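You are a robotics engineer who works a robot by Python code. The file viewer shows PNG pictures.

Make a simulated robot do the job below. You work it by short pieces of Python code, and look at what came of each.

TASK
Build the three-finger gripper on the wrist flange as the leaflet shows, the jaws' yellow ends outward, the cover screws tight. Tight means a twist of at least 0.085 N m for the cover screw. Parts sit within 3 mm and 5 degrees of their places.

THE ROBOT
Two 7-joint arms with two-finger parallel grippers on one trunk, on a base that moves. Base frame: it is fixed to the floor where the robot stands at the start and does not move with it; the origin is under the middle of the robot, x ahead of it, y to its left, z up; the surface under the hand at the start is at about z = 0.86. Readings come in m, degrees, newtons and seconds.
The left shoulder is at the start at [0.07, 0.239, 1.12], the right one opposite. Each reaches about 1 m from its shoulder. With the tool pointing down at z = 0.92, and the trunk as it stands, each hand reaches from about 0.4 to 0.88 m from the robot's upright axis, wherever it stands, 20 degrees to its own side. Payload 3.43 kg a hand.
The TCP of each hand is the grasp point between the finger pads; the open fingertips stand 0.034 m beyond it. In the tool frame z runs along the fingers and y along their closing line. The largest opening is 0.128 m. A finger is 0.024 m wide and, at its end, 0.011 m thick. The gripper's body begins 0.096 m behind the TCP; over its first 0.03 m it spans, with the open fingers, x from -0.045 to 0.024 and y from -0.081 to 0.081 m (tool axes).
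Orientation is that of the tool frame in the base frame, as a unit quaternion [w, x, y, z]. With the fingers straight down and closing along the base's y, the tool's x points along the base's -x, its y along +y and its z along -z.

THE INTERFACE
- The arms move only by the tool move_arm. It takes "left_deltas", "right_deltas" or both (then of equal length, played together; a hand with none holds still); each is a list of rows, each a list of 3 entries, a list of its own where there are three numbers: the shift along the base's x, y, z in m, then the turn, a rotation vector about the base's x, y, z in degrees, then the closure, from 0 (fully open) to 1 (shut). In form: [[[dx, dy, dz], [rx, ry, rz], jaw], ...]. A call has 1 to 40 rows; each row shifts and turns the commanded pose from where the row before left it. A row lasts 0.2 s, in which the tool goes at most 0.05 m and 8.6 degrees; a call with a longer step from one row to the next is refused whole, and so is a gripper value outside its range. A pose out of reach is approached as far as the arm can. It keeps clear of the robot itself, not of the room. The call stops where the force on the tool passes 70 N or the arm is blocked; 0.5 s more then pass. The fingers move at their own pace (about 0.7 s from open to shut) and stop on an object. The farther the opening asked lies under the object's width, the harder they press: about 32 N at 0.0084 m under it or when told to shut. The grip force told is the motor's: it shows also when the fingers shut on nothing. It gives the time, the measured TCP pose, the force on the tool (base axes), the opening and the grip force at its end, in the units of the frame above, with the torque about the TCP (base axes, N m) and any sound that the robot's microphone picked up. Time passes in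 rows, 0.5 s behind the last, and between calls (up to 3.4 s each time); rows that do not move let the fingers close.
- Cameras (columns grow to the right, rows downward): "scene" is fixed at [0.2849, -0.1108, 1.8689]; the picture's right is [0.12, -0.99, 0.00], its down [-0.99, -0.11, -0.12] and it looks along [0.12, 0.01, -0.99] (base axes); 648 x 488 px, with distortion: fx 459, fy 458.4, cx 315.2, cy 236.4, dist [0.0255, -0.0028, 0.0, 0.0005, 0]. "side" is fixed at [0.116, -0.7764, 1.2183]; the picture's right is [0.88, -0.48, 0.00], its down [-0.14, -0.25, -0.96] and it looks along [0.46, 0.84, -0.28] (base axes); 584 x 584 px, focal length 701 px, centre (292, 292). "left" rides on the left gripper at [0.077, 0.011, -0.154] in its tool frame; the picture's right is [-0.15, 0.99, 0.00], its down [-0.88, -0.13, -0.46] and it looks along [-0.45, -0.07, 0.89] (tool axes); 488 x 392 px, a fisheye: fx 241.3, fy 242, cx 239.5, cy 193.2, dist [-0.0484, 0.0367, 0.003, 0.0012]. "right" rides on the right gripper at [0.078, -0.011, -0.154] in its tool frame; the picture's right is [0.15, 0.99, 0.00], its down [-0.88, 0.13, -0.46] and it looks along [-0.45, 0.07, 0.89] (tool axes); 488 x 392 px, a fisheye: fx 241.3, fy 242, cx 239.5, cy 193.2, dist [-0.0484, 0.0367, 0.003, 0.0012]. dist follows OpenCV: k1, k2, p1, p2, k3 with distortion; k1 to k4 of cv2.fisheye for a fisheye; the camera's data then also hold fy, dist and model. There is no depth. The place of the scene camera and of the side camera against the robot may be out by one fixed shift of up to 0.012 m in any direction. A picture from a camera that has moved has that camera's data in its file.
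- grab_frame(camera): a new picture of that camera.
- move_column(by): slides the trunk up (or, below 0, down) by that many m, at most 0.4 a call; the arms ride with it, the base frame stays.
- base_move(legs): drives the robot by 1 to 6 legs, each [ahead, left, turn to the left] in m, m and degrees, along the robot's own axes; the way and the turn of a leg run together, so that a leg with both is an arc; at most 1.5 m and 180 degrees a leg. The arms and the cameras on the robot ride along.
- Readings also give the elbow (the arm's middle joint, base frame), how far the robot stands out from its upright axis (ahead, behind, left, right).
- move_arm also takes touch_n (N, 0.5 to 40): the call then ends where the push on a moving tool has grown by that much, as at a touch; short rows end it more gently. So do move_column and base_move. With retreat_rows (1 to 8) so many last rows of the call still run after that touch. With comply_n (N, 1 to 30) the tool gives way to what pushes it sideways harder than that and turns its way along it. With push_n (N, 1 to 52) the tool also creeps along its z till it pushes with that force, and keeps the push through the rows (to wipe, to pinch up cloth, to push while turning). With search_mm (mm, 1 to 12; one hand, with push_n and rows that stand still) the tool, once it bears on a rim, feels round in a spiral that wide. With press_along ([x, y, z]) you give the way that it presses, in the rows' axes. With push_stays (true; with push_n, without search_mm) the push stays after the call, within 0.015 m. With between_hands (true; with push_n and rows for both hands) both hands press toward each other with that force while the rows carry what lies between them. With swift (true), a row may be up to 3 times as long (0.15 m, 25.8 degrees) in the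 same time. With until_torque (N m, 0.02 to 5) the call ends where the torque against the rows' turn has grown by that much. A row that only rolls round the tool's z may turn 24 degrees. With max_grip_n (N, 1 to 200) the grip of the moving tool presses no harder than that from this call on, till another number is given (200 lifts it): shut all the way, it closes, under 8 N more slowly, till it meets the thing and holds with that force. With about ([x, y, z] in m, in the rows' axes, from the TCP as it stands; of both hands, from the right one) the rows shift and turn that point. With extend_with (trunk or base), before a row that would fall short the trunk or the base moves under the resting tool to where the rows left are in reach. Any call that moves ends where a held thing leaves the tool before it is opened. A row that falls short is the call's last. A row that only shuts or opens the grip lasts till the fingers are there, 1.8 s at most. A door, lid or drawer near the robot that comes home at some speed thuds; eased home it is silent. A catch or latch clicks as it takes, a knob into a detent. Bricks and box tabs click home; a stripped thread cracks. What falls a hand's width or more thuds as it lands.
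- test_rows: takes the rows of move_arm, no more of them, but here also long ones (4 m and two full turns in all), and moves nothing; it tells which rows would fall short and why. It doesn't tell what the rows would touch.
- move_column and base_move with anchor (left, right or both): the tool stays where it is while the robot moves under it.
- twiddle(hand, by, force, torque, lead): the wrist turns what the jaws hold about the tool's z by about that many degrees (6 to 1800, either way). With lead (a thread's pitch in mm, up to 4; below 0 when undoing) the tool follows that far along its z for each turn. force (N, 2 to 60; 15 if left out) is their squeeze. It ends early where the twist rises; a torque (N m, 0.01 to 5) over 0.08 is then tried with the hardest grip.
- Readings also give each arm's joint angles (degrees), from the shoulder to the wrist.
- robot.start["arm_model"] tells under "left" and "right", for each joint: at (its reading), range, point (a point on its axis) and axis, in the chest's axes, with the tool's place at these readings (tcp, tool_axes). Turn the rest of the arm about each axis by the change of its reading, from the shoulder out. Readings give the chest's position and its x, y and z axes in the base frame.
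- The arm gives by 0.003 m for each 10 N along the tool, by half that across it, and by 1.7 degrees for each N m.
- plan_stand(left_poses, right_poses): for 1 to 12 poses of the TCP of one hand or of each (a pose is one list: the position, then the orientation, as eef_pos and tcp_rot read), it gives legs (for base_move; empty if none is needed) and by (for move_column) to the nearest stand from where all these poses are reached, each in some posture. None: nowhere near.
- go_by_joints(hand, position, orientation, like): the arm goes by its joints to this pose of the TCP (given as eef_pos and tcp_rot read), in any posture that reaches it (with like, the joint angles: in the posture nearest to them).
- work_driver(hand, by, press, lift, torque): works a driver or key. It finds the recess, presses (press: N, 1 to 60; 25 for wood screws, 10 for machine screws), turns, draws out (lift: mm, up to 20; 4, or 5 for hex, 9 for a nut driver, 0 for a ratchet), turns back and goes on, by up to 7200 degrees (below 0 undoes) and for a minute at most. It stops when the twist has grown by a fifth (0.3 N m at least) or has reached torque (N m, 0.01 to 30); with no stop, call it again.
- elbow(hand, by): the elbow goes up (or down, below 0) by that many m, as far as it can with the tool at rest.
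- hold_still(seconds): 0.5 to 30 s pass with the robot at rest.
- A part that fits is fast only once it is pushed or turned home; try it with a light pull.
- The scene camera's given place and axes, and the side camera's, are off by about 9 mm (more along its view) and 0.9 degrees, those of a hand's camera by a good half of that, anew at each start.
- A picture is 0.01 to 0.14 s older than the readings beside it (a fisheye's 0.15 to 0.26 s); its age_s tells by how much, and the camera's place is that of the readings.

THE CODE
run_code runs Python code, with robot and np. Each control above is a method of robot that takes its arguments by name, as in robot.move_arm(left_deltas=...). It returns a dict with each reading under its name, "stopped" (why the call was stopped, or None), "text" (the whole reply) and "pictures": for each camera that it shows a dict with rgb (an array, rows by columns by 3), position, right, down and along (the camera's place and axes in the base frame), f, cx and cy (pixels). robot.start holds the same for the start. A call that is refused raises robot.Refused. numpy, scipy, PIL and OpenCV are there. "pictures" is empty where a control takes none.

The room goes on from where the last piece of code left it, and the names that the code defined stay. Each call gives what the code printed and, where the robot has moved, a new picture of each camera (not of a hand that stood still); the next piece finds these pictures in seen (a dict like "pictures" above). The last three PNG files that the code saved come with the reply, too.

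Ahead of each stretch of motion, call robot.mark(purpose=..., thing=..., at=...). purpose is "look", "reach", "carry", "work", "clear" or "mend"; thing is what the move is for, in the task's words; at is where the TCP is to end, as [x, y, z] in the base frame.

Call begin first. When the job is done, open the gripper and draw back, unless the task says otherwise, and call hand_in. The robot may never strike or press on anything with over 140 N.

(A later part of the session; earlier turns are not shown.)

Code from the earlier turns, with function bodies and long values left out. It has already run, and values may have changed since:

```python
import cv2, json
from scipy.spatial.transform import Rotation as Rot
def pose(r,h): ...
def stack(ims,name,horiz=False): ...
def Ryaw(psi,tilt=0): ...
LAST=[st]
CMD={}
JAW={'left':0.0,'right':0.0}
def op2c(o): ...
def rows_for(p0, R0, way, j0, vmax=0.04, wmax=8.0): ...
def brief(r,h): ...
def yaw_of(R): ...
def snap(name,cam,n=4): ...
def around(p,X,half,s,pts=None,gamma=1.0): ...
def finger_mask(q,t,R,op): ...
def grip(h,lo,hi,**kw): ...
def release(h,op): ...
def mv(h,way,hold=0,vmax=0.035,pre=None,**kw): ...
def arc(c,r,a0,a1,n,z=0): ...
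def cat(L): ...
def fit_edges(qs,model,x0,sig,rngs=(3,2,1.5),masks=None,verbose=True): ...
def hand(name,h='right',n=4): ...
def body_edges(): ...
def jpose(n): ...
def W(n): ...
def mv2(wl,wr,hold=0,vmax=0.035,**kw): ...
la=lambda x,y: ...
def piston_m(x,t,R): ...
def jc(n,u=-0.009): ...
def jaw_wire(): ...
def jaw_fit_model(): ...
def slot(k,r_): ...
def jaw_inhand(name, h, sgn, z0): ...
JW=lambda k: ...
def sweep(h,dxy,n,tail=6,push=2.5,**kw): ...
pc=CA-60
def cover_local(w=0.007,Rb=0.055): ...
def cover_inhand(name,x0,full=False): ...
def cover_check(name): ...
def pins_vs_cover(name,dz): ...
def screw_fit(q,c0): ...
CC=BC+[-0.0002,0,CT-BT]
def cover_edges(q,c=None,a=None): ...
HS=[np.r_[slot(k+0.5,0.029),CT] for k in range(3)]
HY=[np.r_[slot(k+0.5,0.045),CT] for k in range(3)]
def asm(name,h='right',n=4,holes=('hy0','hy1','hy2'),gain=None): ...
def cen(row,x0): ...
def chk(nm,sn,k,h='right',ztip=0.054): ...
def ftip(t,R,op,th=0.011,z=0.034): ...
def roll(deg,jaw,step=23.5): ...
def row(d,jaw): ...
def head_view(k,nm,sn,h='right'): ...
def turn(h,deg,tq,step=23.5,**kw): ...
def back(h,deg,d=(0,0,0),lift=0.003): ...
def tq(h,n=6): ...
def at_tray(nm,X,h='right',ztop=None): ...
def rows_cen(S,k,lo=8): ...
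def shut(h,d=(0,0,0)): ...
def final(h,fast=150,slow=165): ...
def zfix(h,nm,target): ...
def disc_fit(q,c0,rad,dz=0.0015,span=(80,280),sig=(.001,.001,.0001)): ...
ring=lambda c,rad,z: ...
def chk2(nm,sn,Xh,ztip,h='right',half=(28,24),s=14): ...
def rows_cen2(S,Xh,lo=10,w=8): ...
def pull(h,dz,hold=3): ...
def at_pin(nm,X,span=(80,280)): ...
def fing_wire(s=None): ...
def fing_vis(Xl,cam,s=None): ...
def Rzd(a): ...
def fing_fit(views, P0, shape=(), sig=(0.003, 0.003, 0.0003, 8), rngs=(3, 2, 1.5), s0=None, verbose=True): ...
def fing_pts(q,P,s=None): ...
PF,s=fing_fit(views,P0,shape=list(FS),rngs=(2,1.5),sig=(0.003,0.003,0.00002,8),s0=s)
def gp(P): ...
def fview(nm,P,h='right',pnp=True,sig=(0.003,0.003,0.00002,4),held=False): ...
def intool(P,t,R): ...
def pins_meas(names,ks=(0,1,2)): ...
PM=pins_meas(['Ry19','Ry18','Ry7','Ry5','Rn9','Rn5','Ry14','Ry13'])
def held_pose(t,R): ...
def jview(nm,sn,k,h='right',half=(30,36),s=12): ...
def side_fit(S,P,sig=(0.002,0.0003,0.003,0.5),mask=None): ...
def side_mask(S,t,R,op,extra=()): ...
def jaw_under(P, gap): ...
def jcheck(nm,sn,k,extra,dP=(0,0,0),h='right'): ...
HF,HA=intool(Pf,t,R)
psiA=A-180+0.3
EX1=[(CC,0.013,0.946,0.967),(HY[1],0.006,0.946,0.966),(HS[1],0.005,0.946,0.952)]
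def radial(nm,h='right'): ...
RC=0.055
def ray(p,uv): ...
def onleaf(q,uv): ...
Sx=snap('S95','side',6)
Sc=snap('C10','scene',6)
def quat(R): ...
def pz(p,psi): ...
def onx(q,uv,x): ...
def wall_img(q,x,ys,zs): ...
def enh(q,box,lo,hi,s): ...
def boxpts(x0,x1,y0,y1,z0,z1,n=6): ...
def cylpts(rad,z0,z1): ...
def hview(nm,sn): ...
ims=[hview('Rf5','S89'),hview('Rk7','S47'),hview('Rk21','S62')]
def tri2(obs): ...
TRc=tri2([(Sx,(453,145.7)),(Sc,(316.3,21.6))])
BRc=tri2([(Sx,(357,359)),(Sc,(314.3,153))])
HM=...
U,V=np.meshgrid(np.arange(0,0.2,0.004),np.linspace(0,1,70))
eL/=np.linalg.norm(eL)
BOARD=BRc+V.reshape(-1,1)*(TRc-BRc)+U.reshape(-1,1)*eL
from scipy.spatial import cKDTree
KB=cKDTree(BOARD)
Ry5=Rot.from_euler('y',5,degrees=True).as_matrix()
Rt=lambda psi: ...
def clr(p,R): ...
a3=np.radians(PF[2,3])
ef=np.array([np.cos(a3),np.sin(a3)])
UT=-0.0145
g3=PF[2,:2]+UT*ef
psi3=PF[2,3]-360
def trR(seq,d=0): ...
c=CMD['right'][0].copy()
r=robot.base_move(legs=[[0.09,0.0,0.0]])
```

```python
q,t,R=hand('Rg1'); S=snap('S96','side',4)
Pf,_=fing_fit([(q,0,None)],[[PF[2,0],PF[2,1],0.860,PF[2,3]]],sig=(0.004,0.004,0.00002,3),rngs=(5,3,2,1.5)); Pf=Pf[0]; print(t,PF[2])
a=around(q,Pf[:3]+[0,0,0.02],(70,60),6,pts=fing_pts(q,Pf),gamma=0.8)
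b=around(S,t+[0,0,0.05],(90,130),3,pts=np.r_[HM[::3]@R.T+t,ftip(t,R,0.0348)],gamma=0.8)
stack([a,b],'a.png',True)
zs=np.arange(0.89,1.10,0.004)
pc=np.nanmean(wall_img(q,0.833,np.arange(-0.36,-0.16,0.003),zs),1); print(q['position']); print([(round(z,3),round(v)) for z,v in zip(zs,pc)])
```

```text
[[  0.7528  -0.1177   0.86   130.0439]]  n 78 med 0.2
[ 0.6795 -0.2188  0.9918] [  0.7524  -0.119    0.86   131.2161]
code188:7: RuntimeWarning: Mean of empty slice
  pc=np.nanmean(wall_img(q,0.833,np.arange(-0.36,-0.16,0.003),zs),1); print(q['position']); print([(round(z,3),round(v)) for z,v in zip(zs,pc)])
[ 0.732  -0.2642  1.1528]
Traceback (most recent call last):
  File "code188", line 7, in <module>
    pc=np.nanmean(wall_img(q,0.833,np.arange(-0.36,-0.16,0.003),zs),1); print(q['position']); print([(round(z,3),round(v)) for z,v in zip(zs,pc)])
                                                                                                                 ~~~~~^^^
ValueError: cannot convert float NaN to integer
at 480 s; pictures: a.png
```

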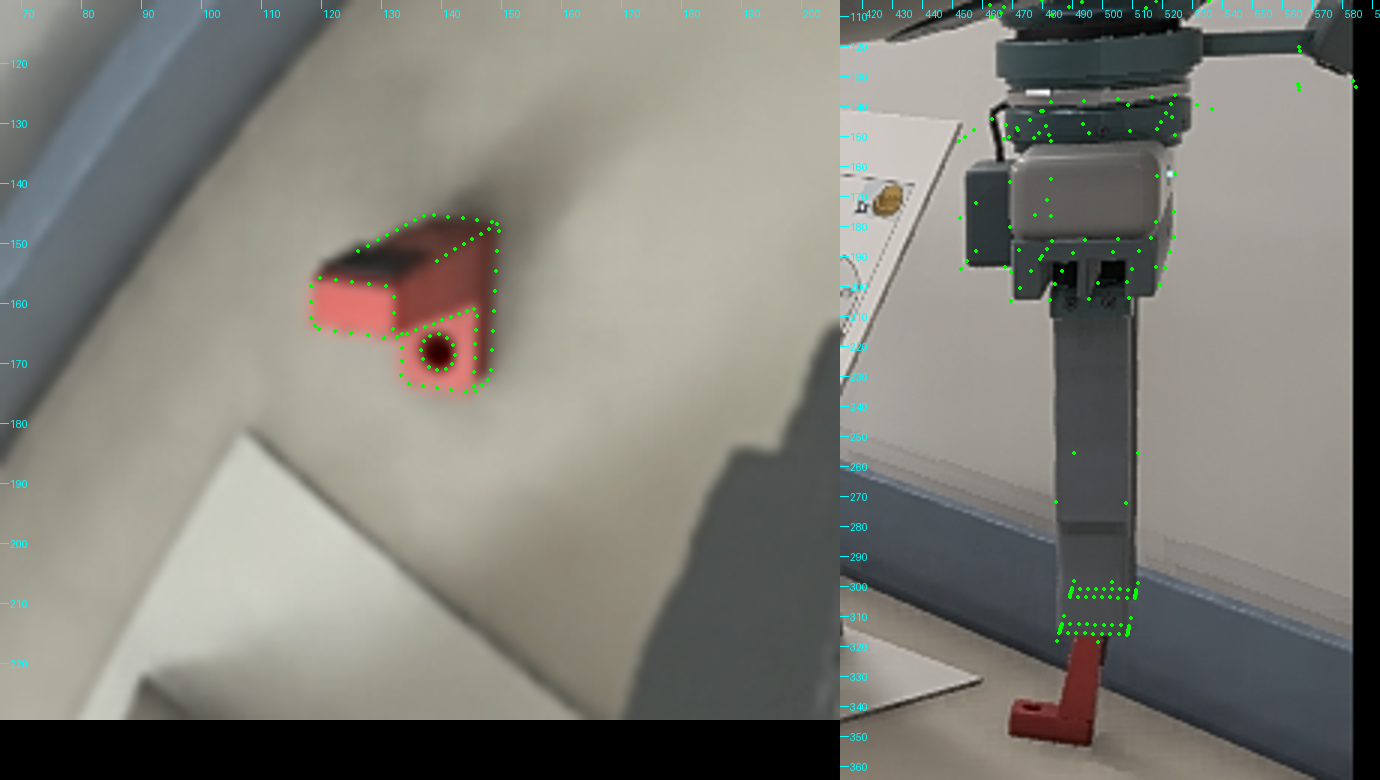

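```python
print([(round(float(z),3),int(v)) for z,v in zip(zs,pc) if np.isfinite(v)])
a3=np.radians(130.6); ef=np.array([np.cos(a3),np.sin(a3)]); g3=np.array([0.7526,-0.1183])+UT*ef; psi3=130.6-360; print(g3)
r=mv('right',[((0.715,-0.182,0.972),Rt(psi3),None),((0.745,-0.148,0.963),Rt(psi3),None,0.025)])
r=mv('right',[((g3[0]-0.0005,g3[1],0.962),Rt(psi3),None,0.005)],touch_n=4)
def fview3(nm,P,sig=(0.003,0.003,0.00002,3)):
    q,t,R=hand(nm); m=cv2.dilate(finger_mask(q,t,R,LAST[0]['right_opening']+0.001),np.ones((3,3),np.uint8))
    Pf,_=fing_fit([(q,0,m)],[P],sig=sig,rngs=(3,2,1.5)); Pf=Pf[0]; a=np.radians(Pf[3]); e=np.array([np.cos(a),np.sin(a)]); d=Pf[:2]+UT*e-t[:2]
    print('t',t.round(4),'d base',np.round(d*1e3,1),'along/lateral',np.round([d@e*1e3,d@[-e[1],e[0]]*1e3],1),'dyaw',round((Pf[3]-yaw_of(R)+180)%360-180,2),clr(t,R))
    S=snap('S'+nm,'side',4)
    stack([around(q,Pf[:3]+[0,0,0.02],(40,42),9,pts=fing_pts(q,Pf),gamma=0.8),around(S,Pf[:3]+[0.005,-0.01,0.035],(40,42),9,pts=np.r_[fing_pts(S,Pf),ftip(t,R,LAST[0]['right_opening'])[::2]],gamma=0.7)],'a.png',True); return q,t,R,Pf,d
q,t,R,Pf,d=fview3('Rg2',Pf)
```

```text
[(0.89, 83), (0.894, 83), (0.898, 84), (0.902, 90), (0.906, 99), (0.91, 95), (0.914, 93), (0.918, 92), (0.922, 90), (0.926, 86), (0.93, 82), (0.934, 83), (0.938, 85), (0.942, 87), (0.946, 92), (0.95, 98), (0.954, 107), (0.958, 117), (0.962, 127), (0.966, 135), (0.97, 139), (0.974, 140), (0.978, 142), (0.982, 144), (0.986, 145), (0.99, 147), (0.994, 148), (0.998, 149), (1.002, 150), (1.006, 150), (1.01, 150), (1.014, 150), (1.018, 151), (1.022, 151), (1.026, 152), (1.03, 153), (1.034, 154), (1.038, 154), (1.042, 155), (1.046, 155), (1.05, 155), (1.054, 155), (1.058, 155), (1.062, 155), (1.066, 132), (1.07, 2), (1.074, 0), (1.078, 0), (1.082, 0)]
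[ 0.762  -0.1293]
t=481.7 right p=[ 0.746  -0.1477  0.9604] tipz=0.9264 yaw=130.8 tilt=[-3.73 -3.2 ] F=[-0.5, 0.6, 0.0] T=[0.0, 0.01, -0.04] open=0.0348 grip=0.1 q=[104, 15, -107, 58, -77, 86, 89] stop=None
   meas-cmd mm [ 1.   0.3 -2.6]
t=483.2 right p=[ 0.7611 -0.1302  0.9603] tipz=0.9263 yaw=130.8 tilt=[-3.84 -3.16] F=[0.4, -0.2, -0.1] T=[0.0, -0.03, -0.01] open=0.0348 grip=0.0 q=[102, 11, -106, 51, -77, 87, 86] stop=None
   meas-cmd mm [-0.4 -0.9 -1.7]
[[  0.7539  -0.1171   0.86   129.5716]]  n 84 med 0.18
t [ 0.7611 -0.1293  0.9606] d base [2. 1.] along/lateral [-0.5 -2.2] dyaw -1.39 {'board': 14, 'xmax': np.float64(0.834)}
at 483 s; pictures: scene, right, side, a.png
```

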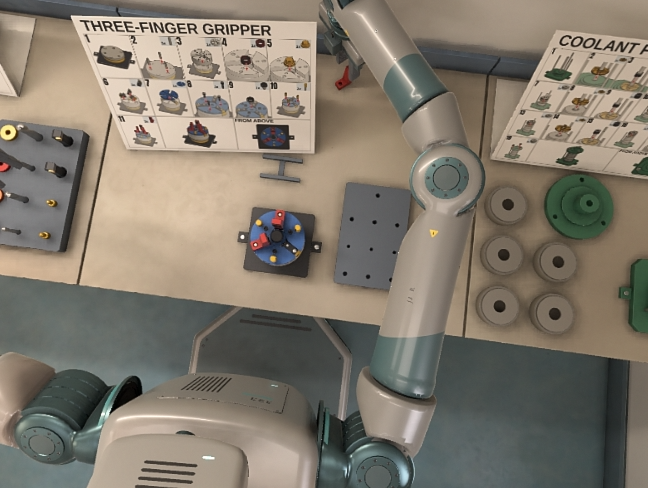

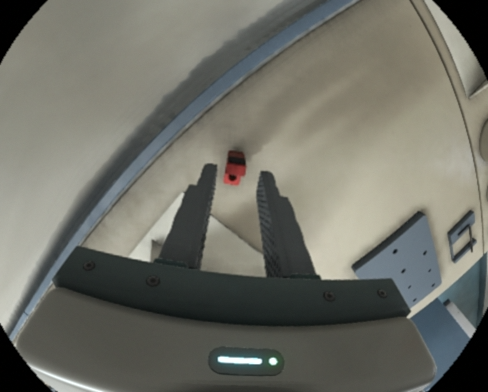

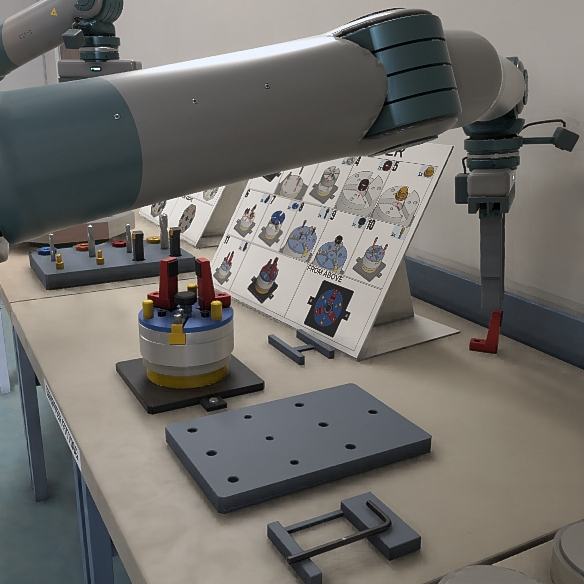

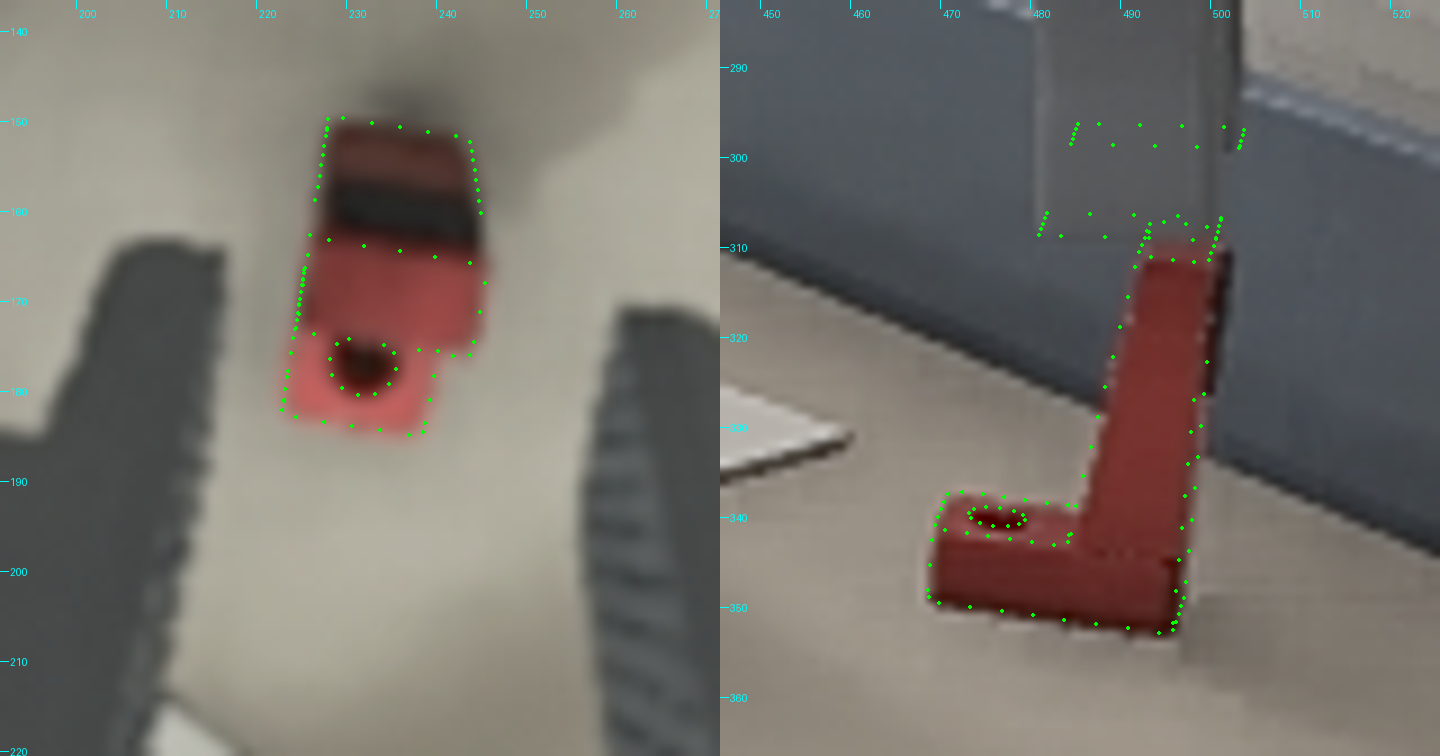

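```python
print('UT',UT,'HF',HF,'HA',HA)
for z in [0.962,0.95,0.94,0.93,0.921]:
    print(z,clr(np.array([0.7633,-0.1283,z]),Rt(-230.2)))
q,t,R,Pf,d=fview3('Rg2b',Pf)
print(Pf)
```

```text
UT -0.0145 HF [0.02   0.0006 0.0611] HA 179.4705081479578
0.962 {'board': 14, 'xmax': np.float64(0.835)}
0.95 {'board': 18, 'xmax': np.float64(0.835)}
0.94 {'board': 16, 'xmax': np.float64(0.835)}
0.93 {'board': 15, 'xmax': np.float64(0.835)}
0.921 {'board': 14, 'xmax': np.float64(0.835)}
[[  0.7539  -0.1171   0.86   129.5682]]  n 84 med 0.17
t [ 0.7611 -0.1293  0.9606] d base [2. 1.] along/lateral [-0.5 -2.2] dyaw -1.39 {'board': 14, 'xmax': np.float64(0.834)}
[  0.7539  -0.1171   0.86   129.5682]
at 483 s; pictures: a.png
```

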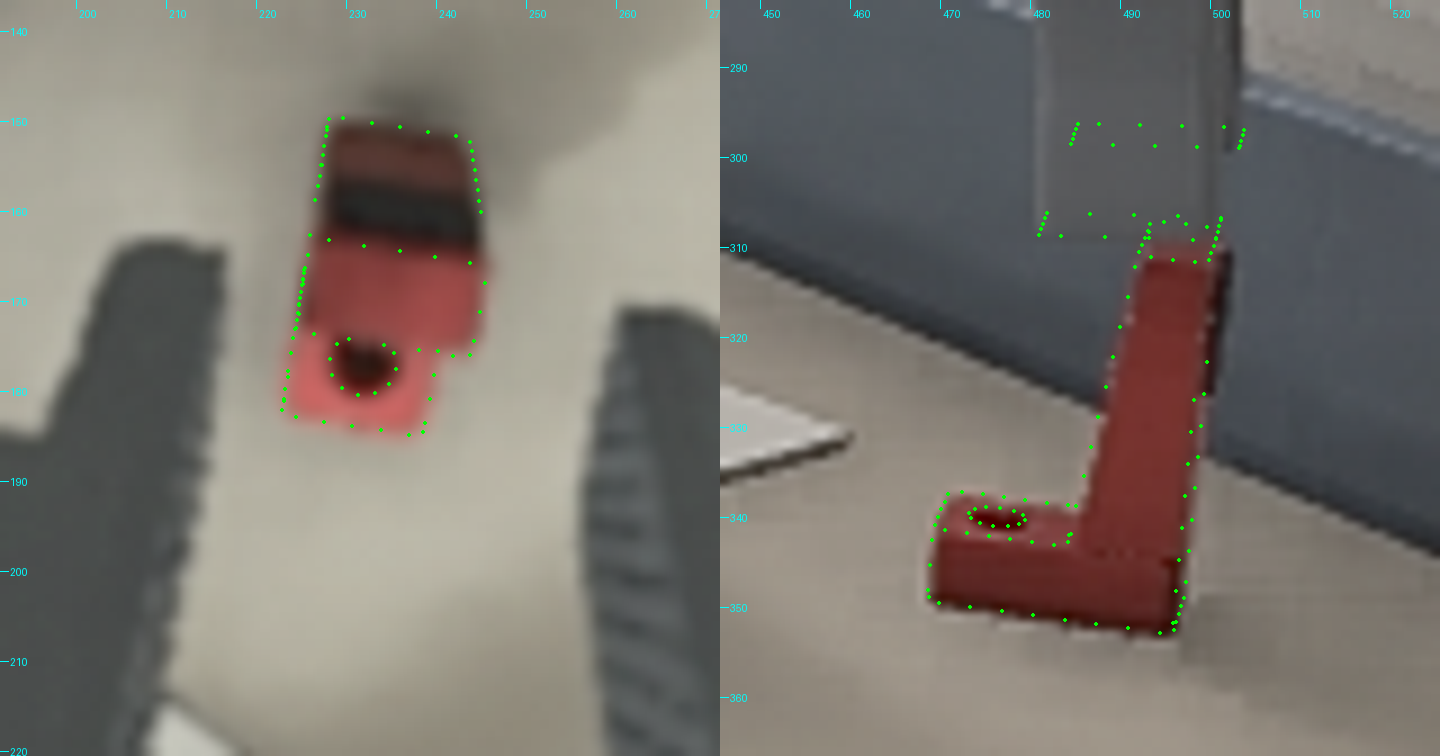

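```python
robot.mark(purpose='reach',thing='third red finger',at=[0.763,-0.1283,0.921])
r=mv('right',[((0.7633,-0.1283,0.950),Rt(-230.2),None,0.012),((0.7633,-0.1283,0.9215),Rt(-230.2),None,0.01)],hold=1,touch_n=4)
q,t,R,Pf,d=fview3('Rg3',Pf)
```

```text
t=485.3 right p=[ 0.7635 -0.1259  0.9205] tipz=0.8865 yaw=130.0 tilt=[-3.91 -3.49] F=[-0.5, 0.6, 0.2] T=[0.03, 0.01, -0.02] open=0.0348 grip=0.2 q=[100, 11, -107, 51, -78, 84, 88] stop=None
   meas-cmd mm [ 0.2  2.4 -1. ]
[[  0.754   -0.1183   0.86   129.4827]]  n 75 med 0.17
t [ 0.7642 -0.1258  0.9212] d base [-1.  -3.7] along/lateral [-2.2  3.1] dyaw -0.51 {'board': 12, 'xmax': np.float64(0.835)}
at 485 s; pictures: scene, right, side, a.png
```

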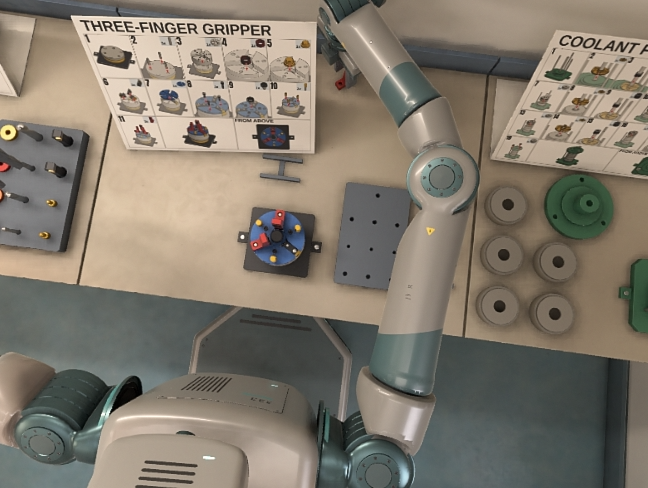

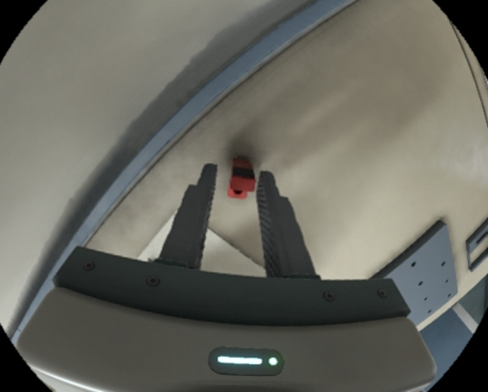

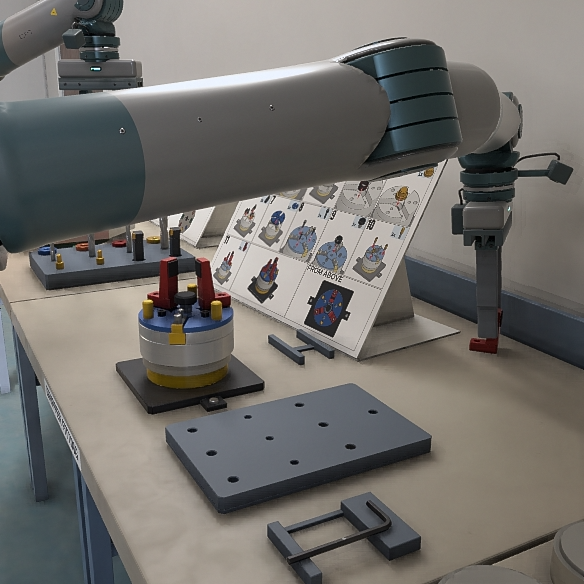

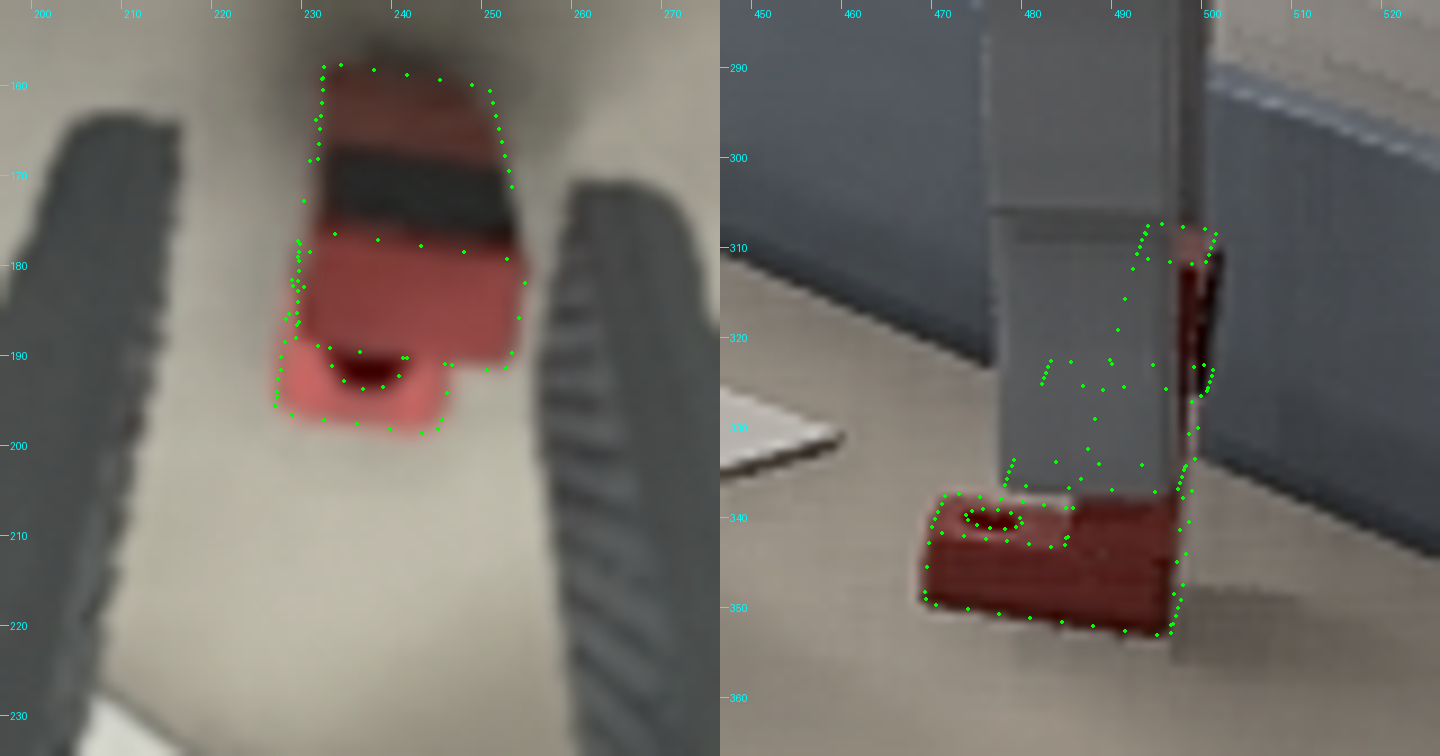

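```python
r=mv('right',[((0.7622,-0.1308,0.9218),Rt(-230.4),None,0.002)],hold=1)
q,t,R,Pf,d=fview3('Rg4',Pf)
```

```text
t=486.1 right p=[ 0.7638 -0.1288  0.9207] tipz=0.8867 yaw=130.0 tilt=[-3.8  -3.54] F=[0.4, 0.8, -0.1] T=[-0.01, 0.0, 0.02] open=0.0348 grip=0.0 q=[100, 12, -107, 52, -78, 84, 88] stop=None
   meas-cmd mm [ 1.6  2.  -1.1]
[[  0.7536  -0.1188   0.86   129.898 ]]  n 78 med 0.16
t [ 0.7636 -0.1288  0.9204] d base [-0.7 -1.2] along/lateral [-0.5  1.3] dyaw -0.09 {'board': 15, 'xmax': np.float64(0.835)}
at 486 s; pictures: scene, right, side, a.png
```

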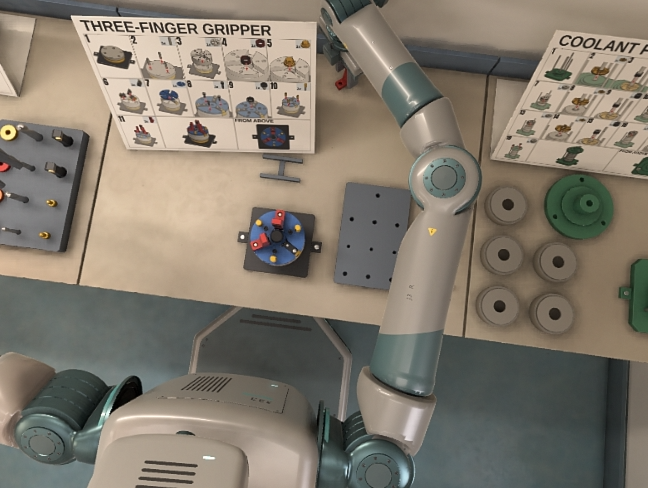

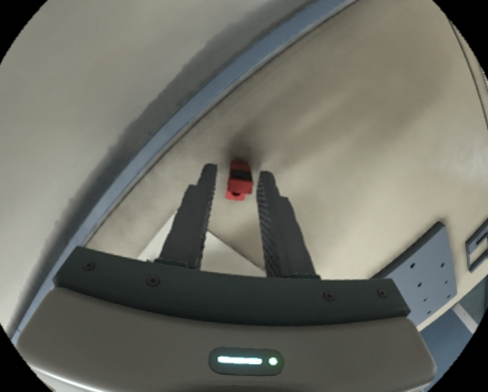

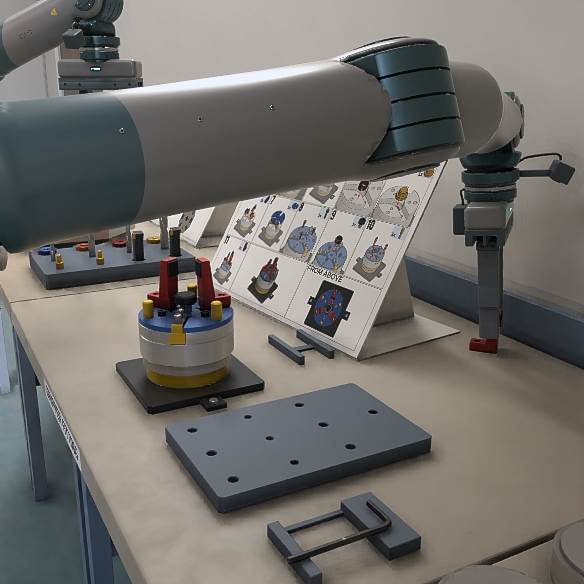

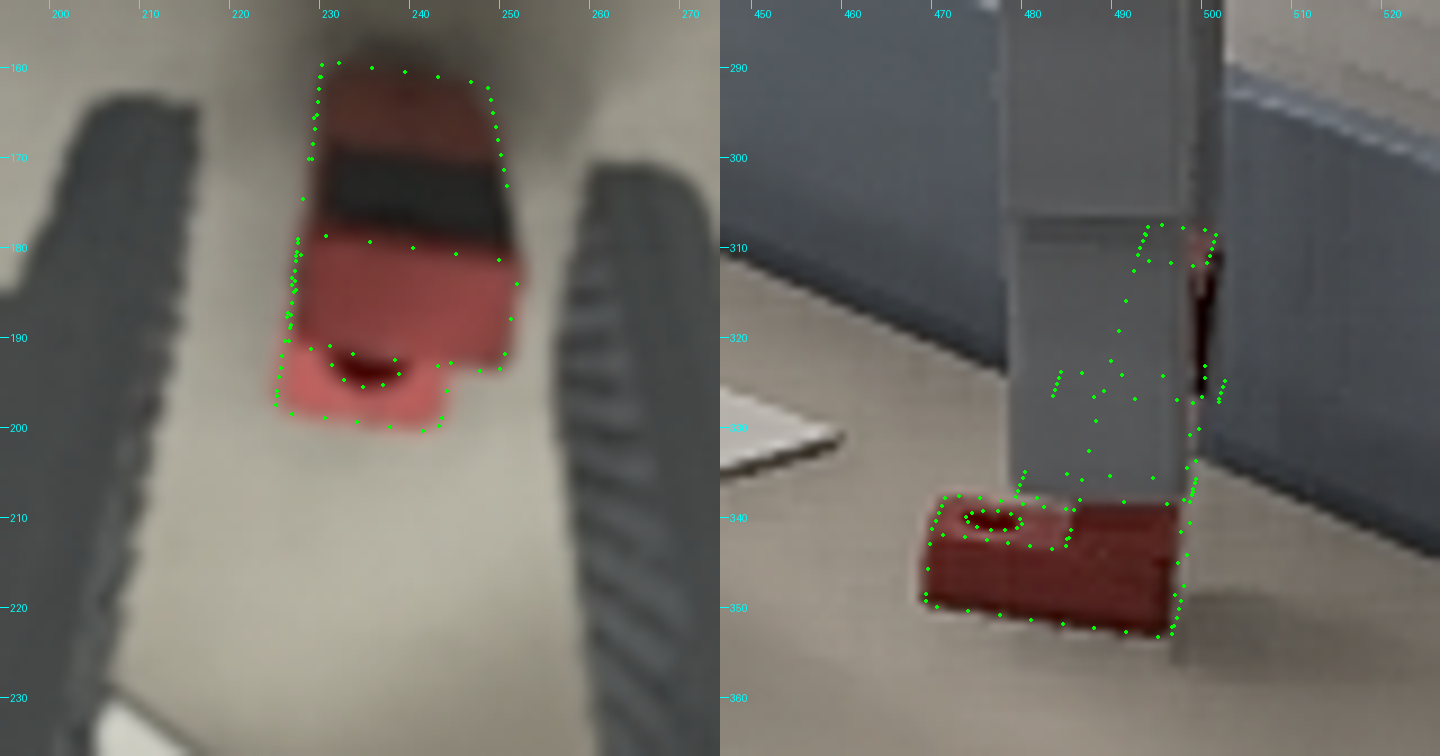

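```python
r=grip('right',0.014,0.020)
q,t,R,Pf,d=fview3('Rg5',Pf)
HF,HA=intool(Pf,t,R); print(HF,HA)
```

```text
t=486.7 right p=[ 0.7638 -0.1292  0.9206] tipz=0.8866 yaw=130.0 tilt=[-3.91 -3.49] F=[0.2, 0.3, -0.4] T=[0.0, 0.04, 0.01] open=0.0167 grip=32.0 q=[100, 12, -107, 52, -78, 84, 88] stop=None
[[  0.7546  -0.1182   0.86   129.1963]]  n 28 med 0.18
t [ 0.7636 -0.1292  0.9203] d base [ 0.1 -0.3] along/lateral [-0.3  0.1] dyaw -0.79 {'board': 15, 'xmax': np.float64(0.835)}
[-0.0196  0.0001  0.0588] -0.7911762042766384
at 487 s; pictures: scene, right, side, a.png
```

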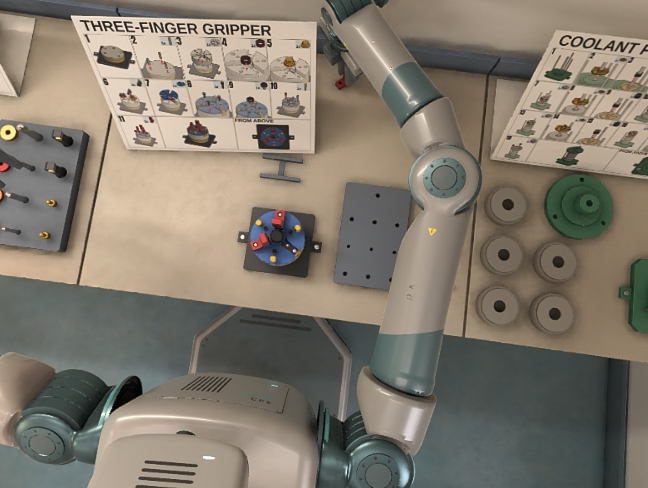

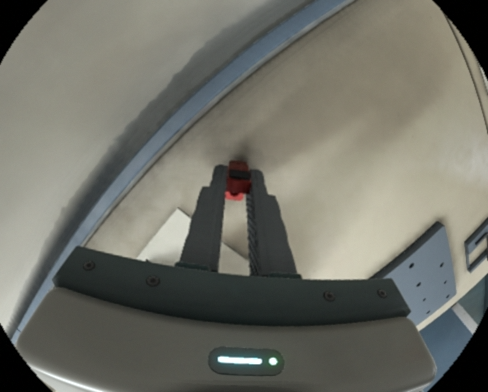

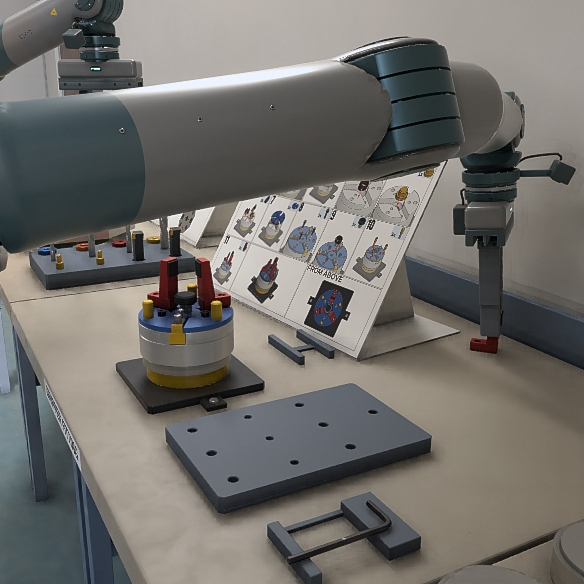

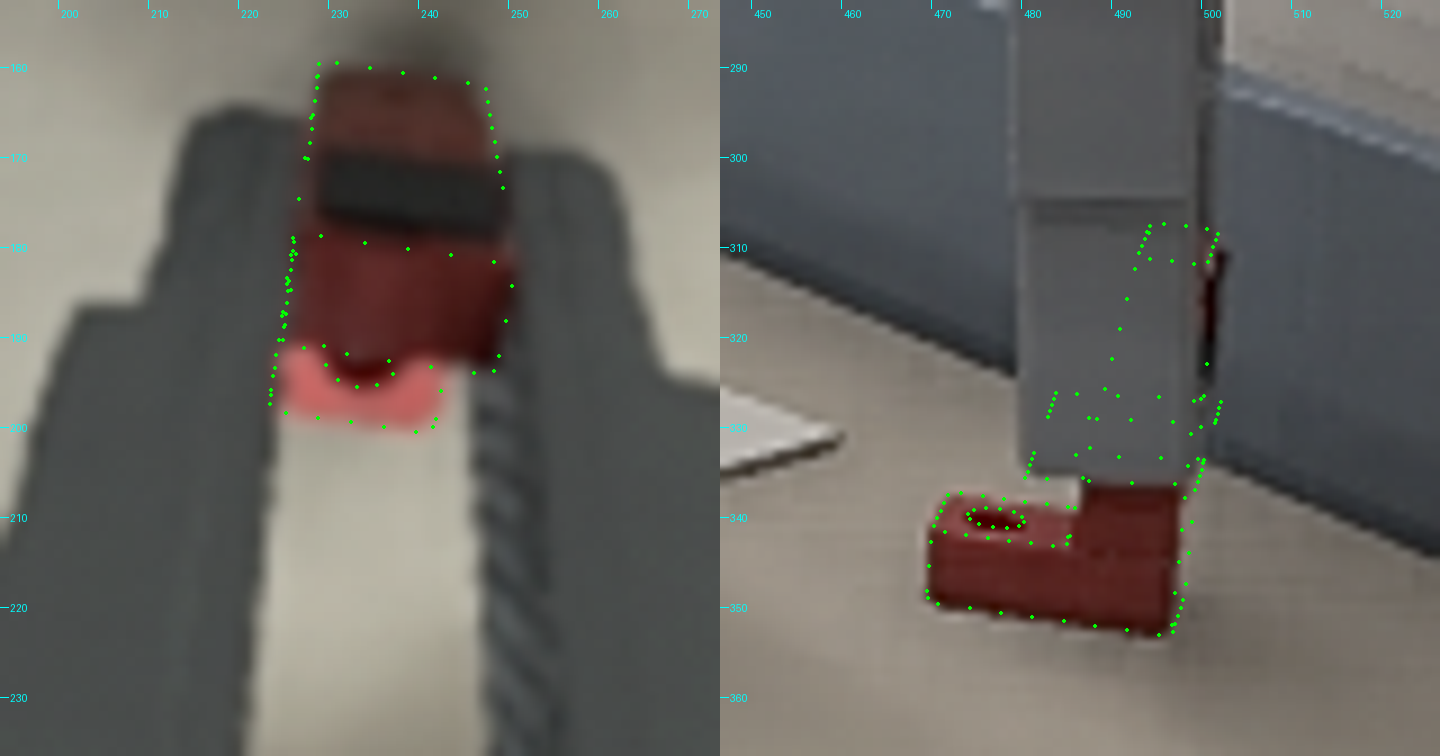

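```python
HA=0.0
j=JAW['right']
way=[((0.760,-0.133,0.940),Rt(-230.4),None,0.012),((0.745,-0.150,0.958),Rt(-230.4),None,0.025),((0.715,-0.182,0.975),Rt(-230.4),None,0.035),
     ((0.675,-0.208,0.992),Rt(-226),None,0.04),((0.60,-0.215,1.015),Rt(-210),None,0.042),((0.52,-0.19,1.035),Rt(-186),None,0.04),((0.44,-0.15,1.05),Rt(-155),None,0.035),((0.385,-0.105,1.052),Rt(-131),None,0.03),((0.362,-0.070,1.048),Rt(-121.5),None,0.022),((0.3602,-0.0552,1.038),Rt(-121.5),None,0.012),((0.3602,-0.0552,1.030),Rt(-121.5),None,0.008)]
rows,_=rows_for(CMD['right'][0],CMD['right'][1],way,j,vmax=0.035); print(len(rows))
p,R=CMD['right'][0].copy(),CMD['right'][1].copy()
for rw in rows:
    p=p+rw[0]; R=Rot.from_rotvec(np.radians(rw[1])).as_matrix()@R
    print(p.round(3),round(yaw_of(R)),clr(p,R),'held bottom',(p+R@HF).round(3))
print(robot.test_rows(right_deltas=rows)['text'])
```

```text
25
[ 0.761 -0.132  0.931] 130 {'board': 18, 'xmax': np.float64(0.833)} held bottom [ 0.752 -0.121  0.871]
[ 0.76  -0.133  0.94 ] 130 {'board': 20, 'xmax': np.float64(0.832)} held bottom [ 0.751 -0.122  0.88 ]
[ 0.752 -0.142  0.949] 130 {'board': 21, 'xmax': np.float64(0.824)} held bottom [ 0.743 -0.13   0.889]
[ 0.745 -0.15   0.958] 130 {'board': 25, 'xmax': np.float64(0.817)} held bottom [ 0.736 -0.139  0.898]
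[ 0.73  -0.166  0.966] 130 {'board': 39, 'xmax': np.float64(0.802)} held bottom [ 0.721 -0.155  0.906]
[ 0.715 -0.182  0.975] 130 {'board': 45, 'xmax': np.float64(0.787)} held bottom [ 0.706 -0.171  0.915]
[ 0.695 -0.195  0.983] 132 {'board': 56, 'xmax': np.float64(0.768)} held bottom [ 0.685 -0.184  0.923]
[ 0.675 -0.208  0.992] 134 {'board': 69, 'xmax': np.float64(0.75)} held bottom [ 0.665 -0.198  0.932]
[ 0.637 -0.212  1.003] 142 {'board': 87, 'xmax': np.float64(0.718)} held bottom [ 0.626 -0.203  0.943]
[ 0.6   -0.215  1.015] 150 {'board': 109, 'xmax': np.float64(0.684)} held bottom [ 0.587 -0.208  0.955]
[ 0.573 -0.207  1.022] 158 {'board': 113, 'xmax': np.float64(0.659)} held bottom [ 0.56  -0.201  0.961]
[ 0.547 -0.198  1.028] 166 {'board': 120, 'xmax': np.float64(0.632)} held bottom [ 0.533 -0.195  0.968]
[ 0.52  -0.19   1.035] 174 {'board': 135, 'xmax': np.float64(0.604)} held bottom [ 0.506 -0.189  0.975]
[ 0.5   -0.18   1.039] -178 {'board': 149, 'xmax': np.float64(0.582)} held bottom [ 0.486 -0.181  0.978]
[ 0.48  -0.17   1.042] -170 {'board': 166, 'xmax': np.float64(0.561)} held bottom [ 0.466 -0.172  0.982]
[ 0.46  -0.16   1.046] -163 {'board': 186, 'xmax': np.float64(0.539)} held bottom [ 0.446 -0.164  0.986]
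[ 0.44 -0.15  1.05] -155 {'board': 203, 'xmax': np.float64(0.516)} held bottom [ 0.427 -0.156  0.99 ]
[ 0.422 -0.135  1.051] -147 {'board': 207, 'xmax': np.float64(0.492)} held bottom [ 0.41  -0.143  0.99 ]
[ 0.403 -0.12   1.051] -139 {'board': 213, 'xmax': np.float64(0.467)} held bottom [ 0.393 -0.13   0.991]
[ 0.385 -0.105  1.052] -131 {'board': 222, 'xmax': np.float64(0.449)} held bottom [ 0.376 -0.116  0.992]
[ 0.373 -0.088  1.05 ] -126 {'board': 228, 'xmax': np.float64(0.44)} held bottom [ 0.365 -0.099  0.99 ]
[ 0.362 -0.07   1.048] -121 {'board': 234, 'xmax': np.float64(0.431)} held bottom [ 0.355 -0.082  0.988]
[ 0.361 -0.063  1.043] -121 {'board': 232, 'xmax': np.float64(0.43)} held bottom [ 0.354 -0.075  0.983]
[ 0.36  -0.055  1.038] -121 {'board': 229, 'xmax': np.float64(0.429)} held bottom [ 0.353 -0.068  0.978]
[ 0.36  -0.055  1.03 ] -121 {'board': 225, 'xmax': np.float64(0.429)} held bottom [ 0.353 -0.068  0.97 ]
every row is in reach
at 487 s; pictures: scene, side
```

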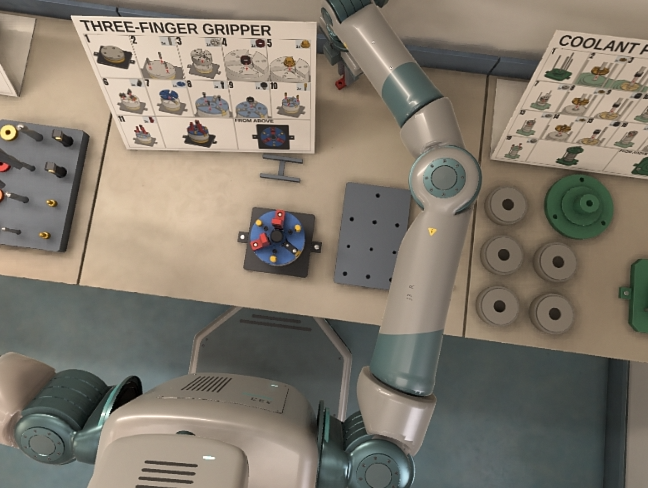

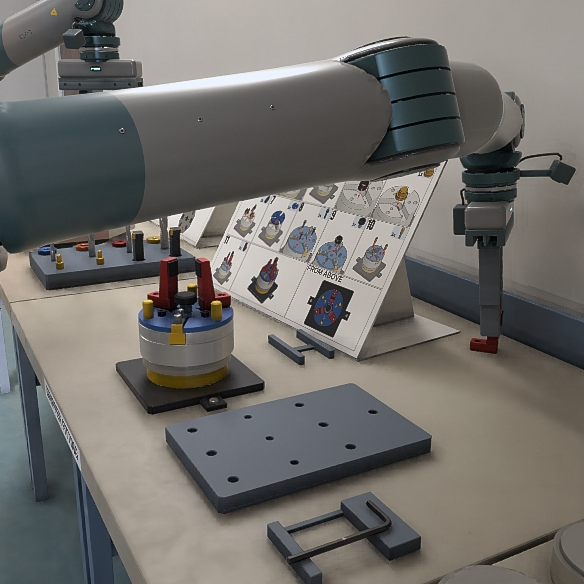

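```python
robot.mark(purpose='carry',thing='third red finger',at=[0.3606,-0.0545,1.009])
r=mv('right',way,hold=2)
print(EX1)
q,t,R=hand('Rh1'); P=held_pose(t,R); print(P)
```

```text
t=492.4 right p=[ 0.3611 -0.0566  1.0291] tipz=0.9951 yaw=-121.4 tilt=[ 4.63 -2.39] F=[-0.4, 0.4, -0.5] T=[0.0, 0.0, 0.0] open=0.0167 grip=32.1 q=[114, 28, -89, 132, -70, 81, 46] stop=None
   meas-cmd mm [ 0.9 -1.4 -0.9]
[(array([ 0.3771, -0.0287,  0.9457]), 0.013, 0.946, 0.967), (array([ 0.3323, -0.0282,  0.9457]), 0.006, 0.946, 0.966), (array([ 0.3483, -0.0284,  0.9457]), 0.005, 0.946, 0.952)]
[   0.3527   -0.0685    0.9691 -121.3062]
at 492 s; pictures: scene, right, side
```

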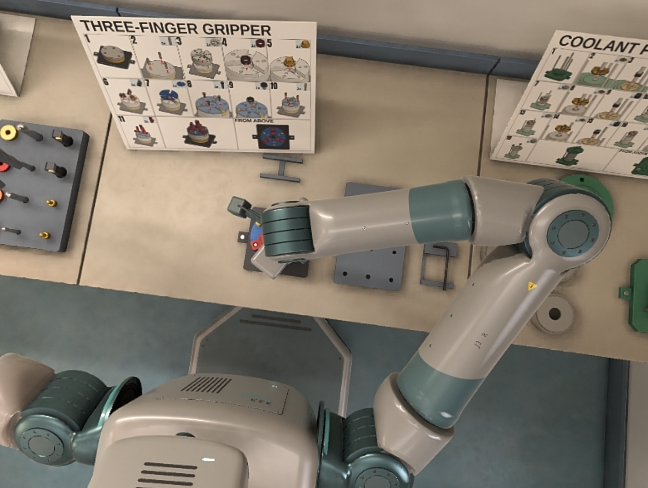

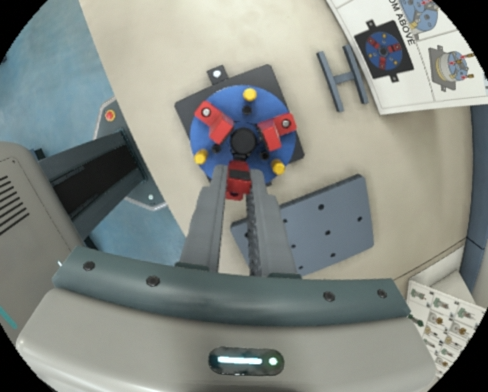

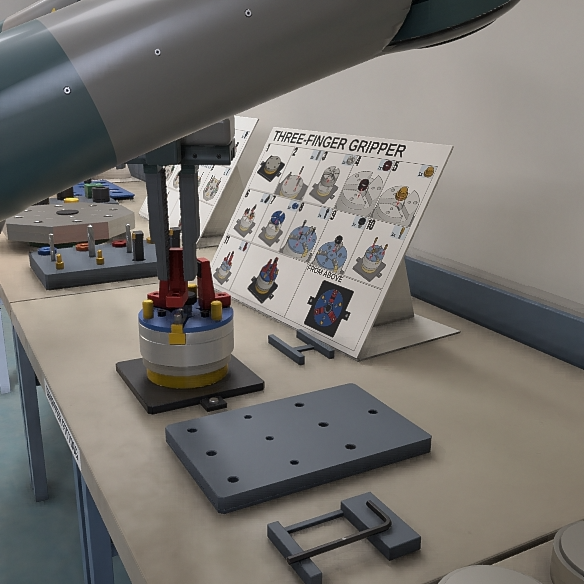

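```python
S=snap('Sh1','side',6)
stack([around(S,np.r_[slot(2,0.040),0.966],(34,34),14,gamma=0.7),around(q,np.r_[CC[:2],0.95],(60,68),7,gamma=0.9)],'a.png',True)
```

```text
at 492 s; pictures: a.png
```

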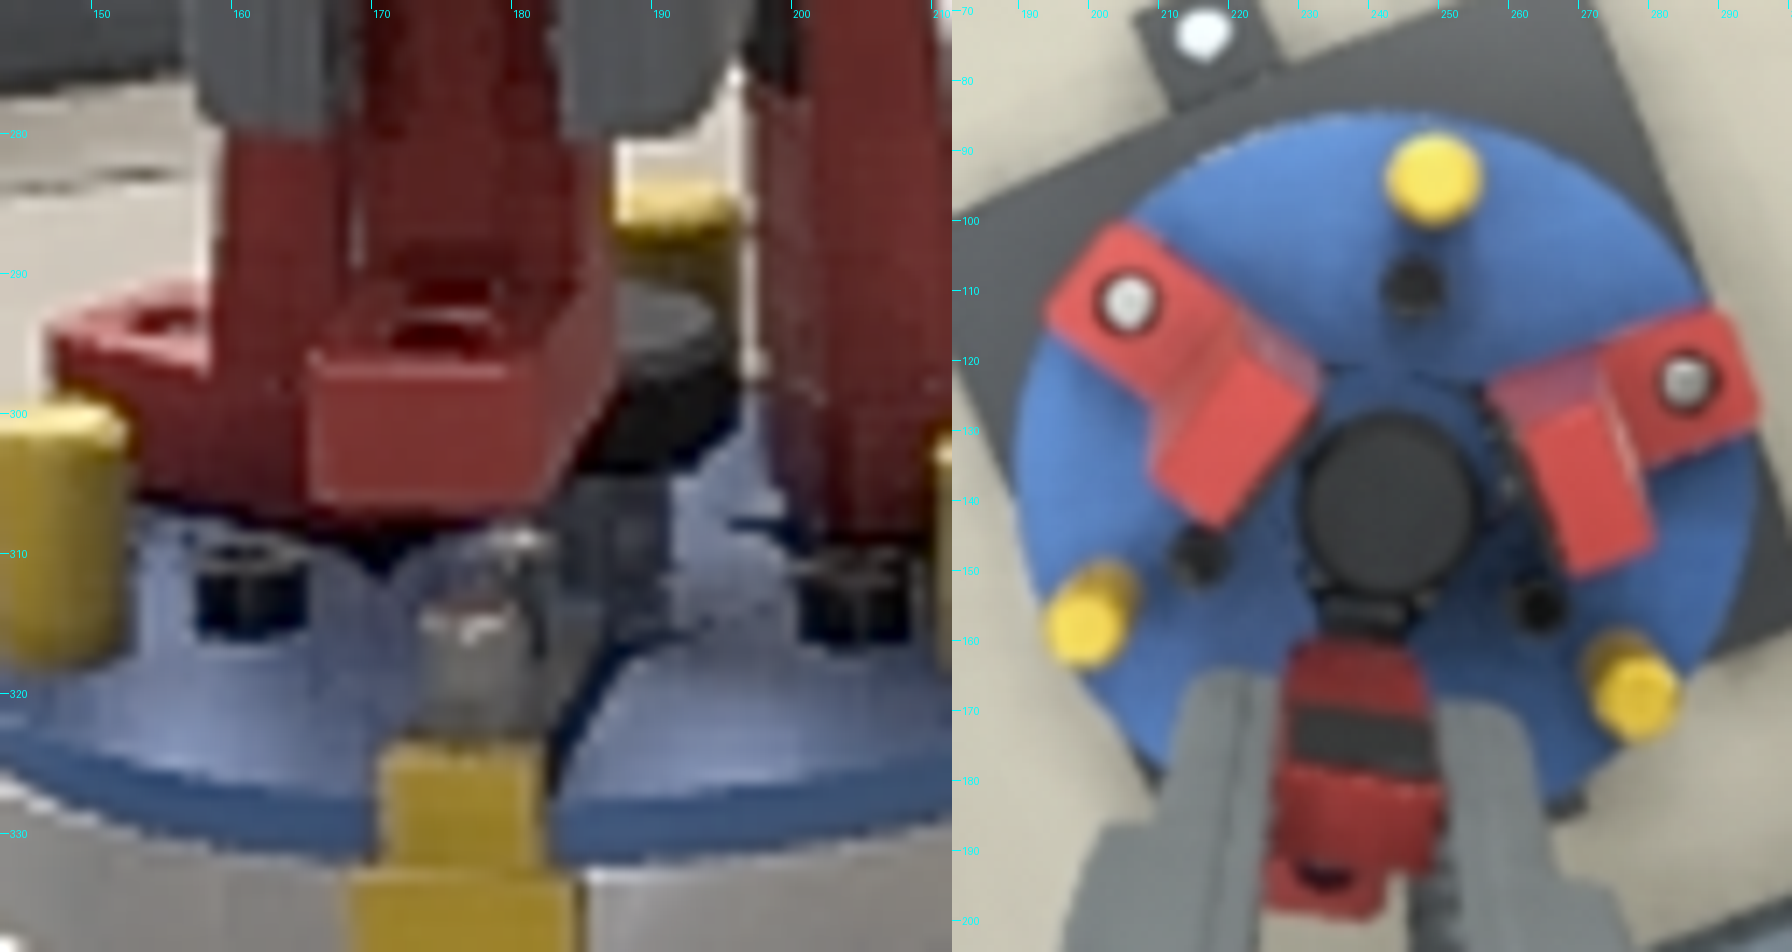

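```python
def radial2(nm,h='right',zc=0.9457,show=True):
    q,t,R=hand(nm,h); P=held_pose(t,R); a=P[3]
    m=cv2.dilate(finger_mask(q,t,R,LAST[0][h+'_opening']+0.001),np.ones((7,7),np.uint8))
    def mdl(x): return cat([arc(x[:2],RC,a+72,a+104,12,zc),arc(x[:2],RC,a-104,a-72,12,zc),arc(x[:2],RC,a+134,a+168,12,zc),arc(x[:2],RC,a-168,a-134,12,zc),arc(x[:2],RC,a+30,a+50,8,zc),arc(x[:2],RC,a-50,a-30,8,zc)])
    c_=fit_edges(q,mdl,CC[:2],[.003,.003],rngs=(4,2,1.5),masks=m)
    d=P[:2]-c_; e=np.array([np.cos(np.radians(238.4)),np.sin(np.radians(238.4))])
    print('centre',c_.round(4),'hole',P[:3].round(4),'r',np.linalg.norm(d).round(4),'angle',np.degrees(np.arctan2(d[1],d[0])).round(1),'finger angle',round(P[3],1),'radial/lateral mm',np.round([d@e*1e3,d@[-e[1],e[0]]*1e3],1))
    return q,t,R,P,c_,mdl(c_)[0]
q,t,R,P,c_,X=radial2('Rh1b')
# other features for a cross-check
F=[ring(np.r_[HY[k][:2],0]+np.r_[c_-CC[:2],0],0.005,0.9665) for k in range(3)]+[ring(c_,0.0125,0.967)]+[ring(np.r_[HS[k][:2],0]+np.r_[c_-CC[:2],0],0.0043,0.951) for k in range(3)]
b=around(q,np.r_[c_,0.95],(62,68),7,pts=np.r_[X,np.vstack(F)[::2],fing_pts(q,P)],gamma=0.9)
e=np.array([np.cos(np.radians(238.4)),np.sin(np.radians(238.4))])
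Ps=side_fit(S,P,mask=side_mask(S,t,R,0.0168,[]))
a=around(S,np.r_[slot(2,0.040),0.966],(30,34),14,pts=np.r_[fing_pts(S,Ps),ring(PM[2,0],0.004,0.9575)[::2],ring(PM[2,1],0.003,0.9575)[::2],ring(PM[2,0],0.004,0.9485)[::2]],gamma=0.7)
stack([a,b],'a.png',True); print(PM[2,0],PM[2,1],CC)
```

```text
fit [ 0.3784 -0.0304] n 48 med res px 0.17
centre [ 0.3784 -0.0304] hole [ 0.3527 -0.0685  0.9691] r 0.0459 angle -124.0 finger angle -121.3 radial/lateral mm [45.9 -1.9]
[[   0.3527   -0.0685    0.9692 -121.4774]]  n 68 med 0.14
[ 0.3531 -0.0668] [ 0.3625 -0.0517] [ 0.3771 -0.0287  0.9457]
at 492 s; pictures: a.png
```

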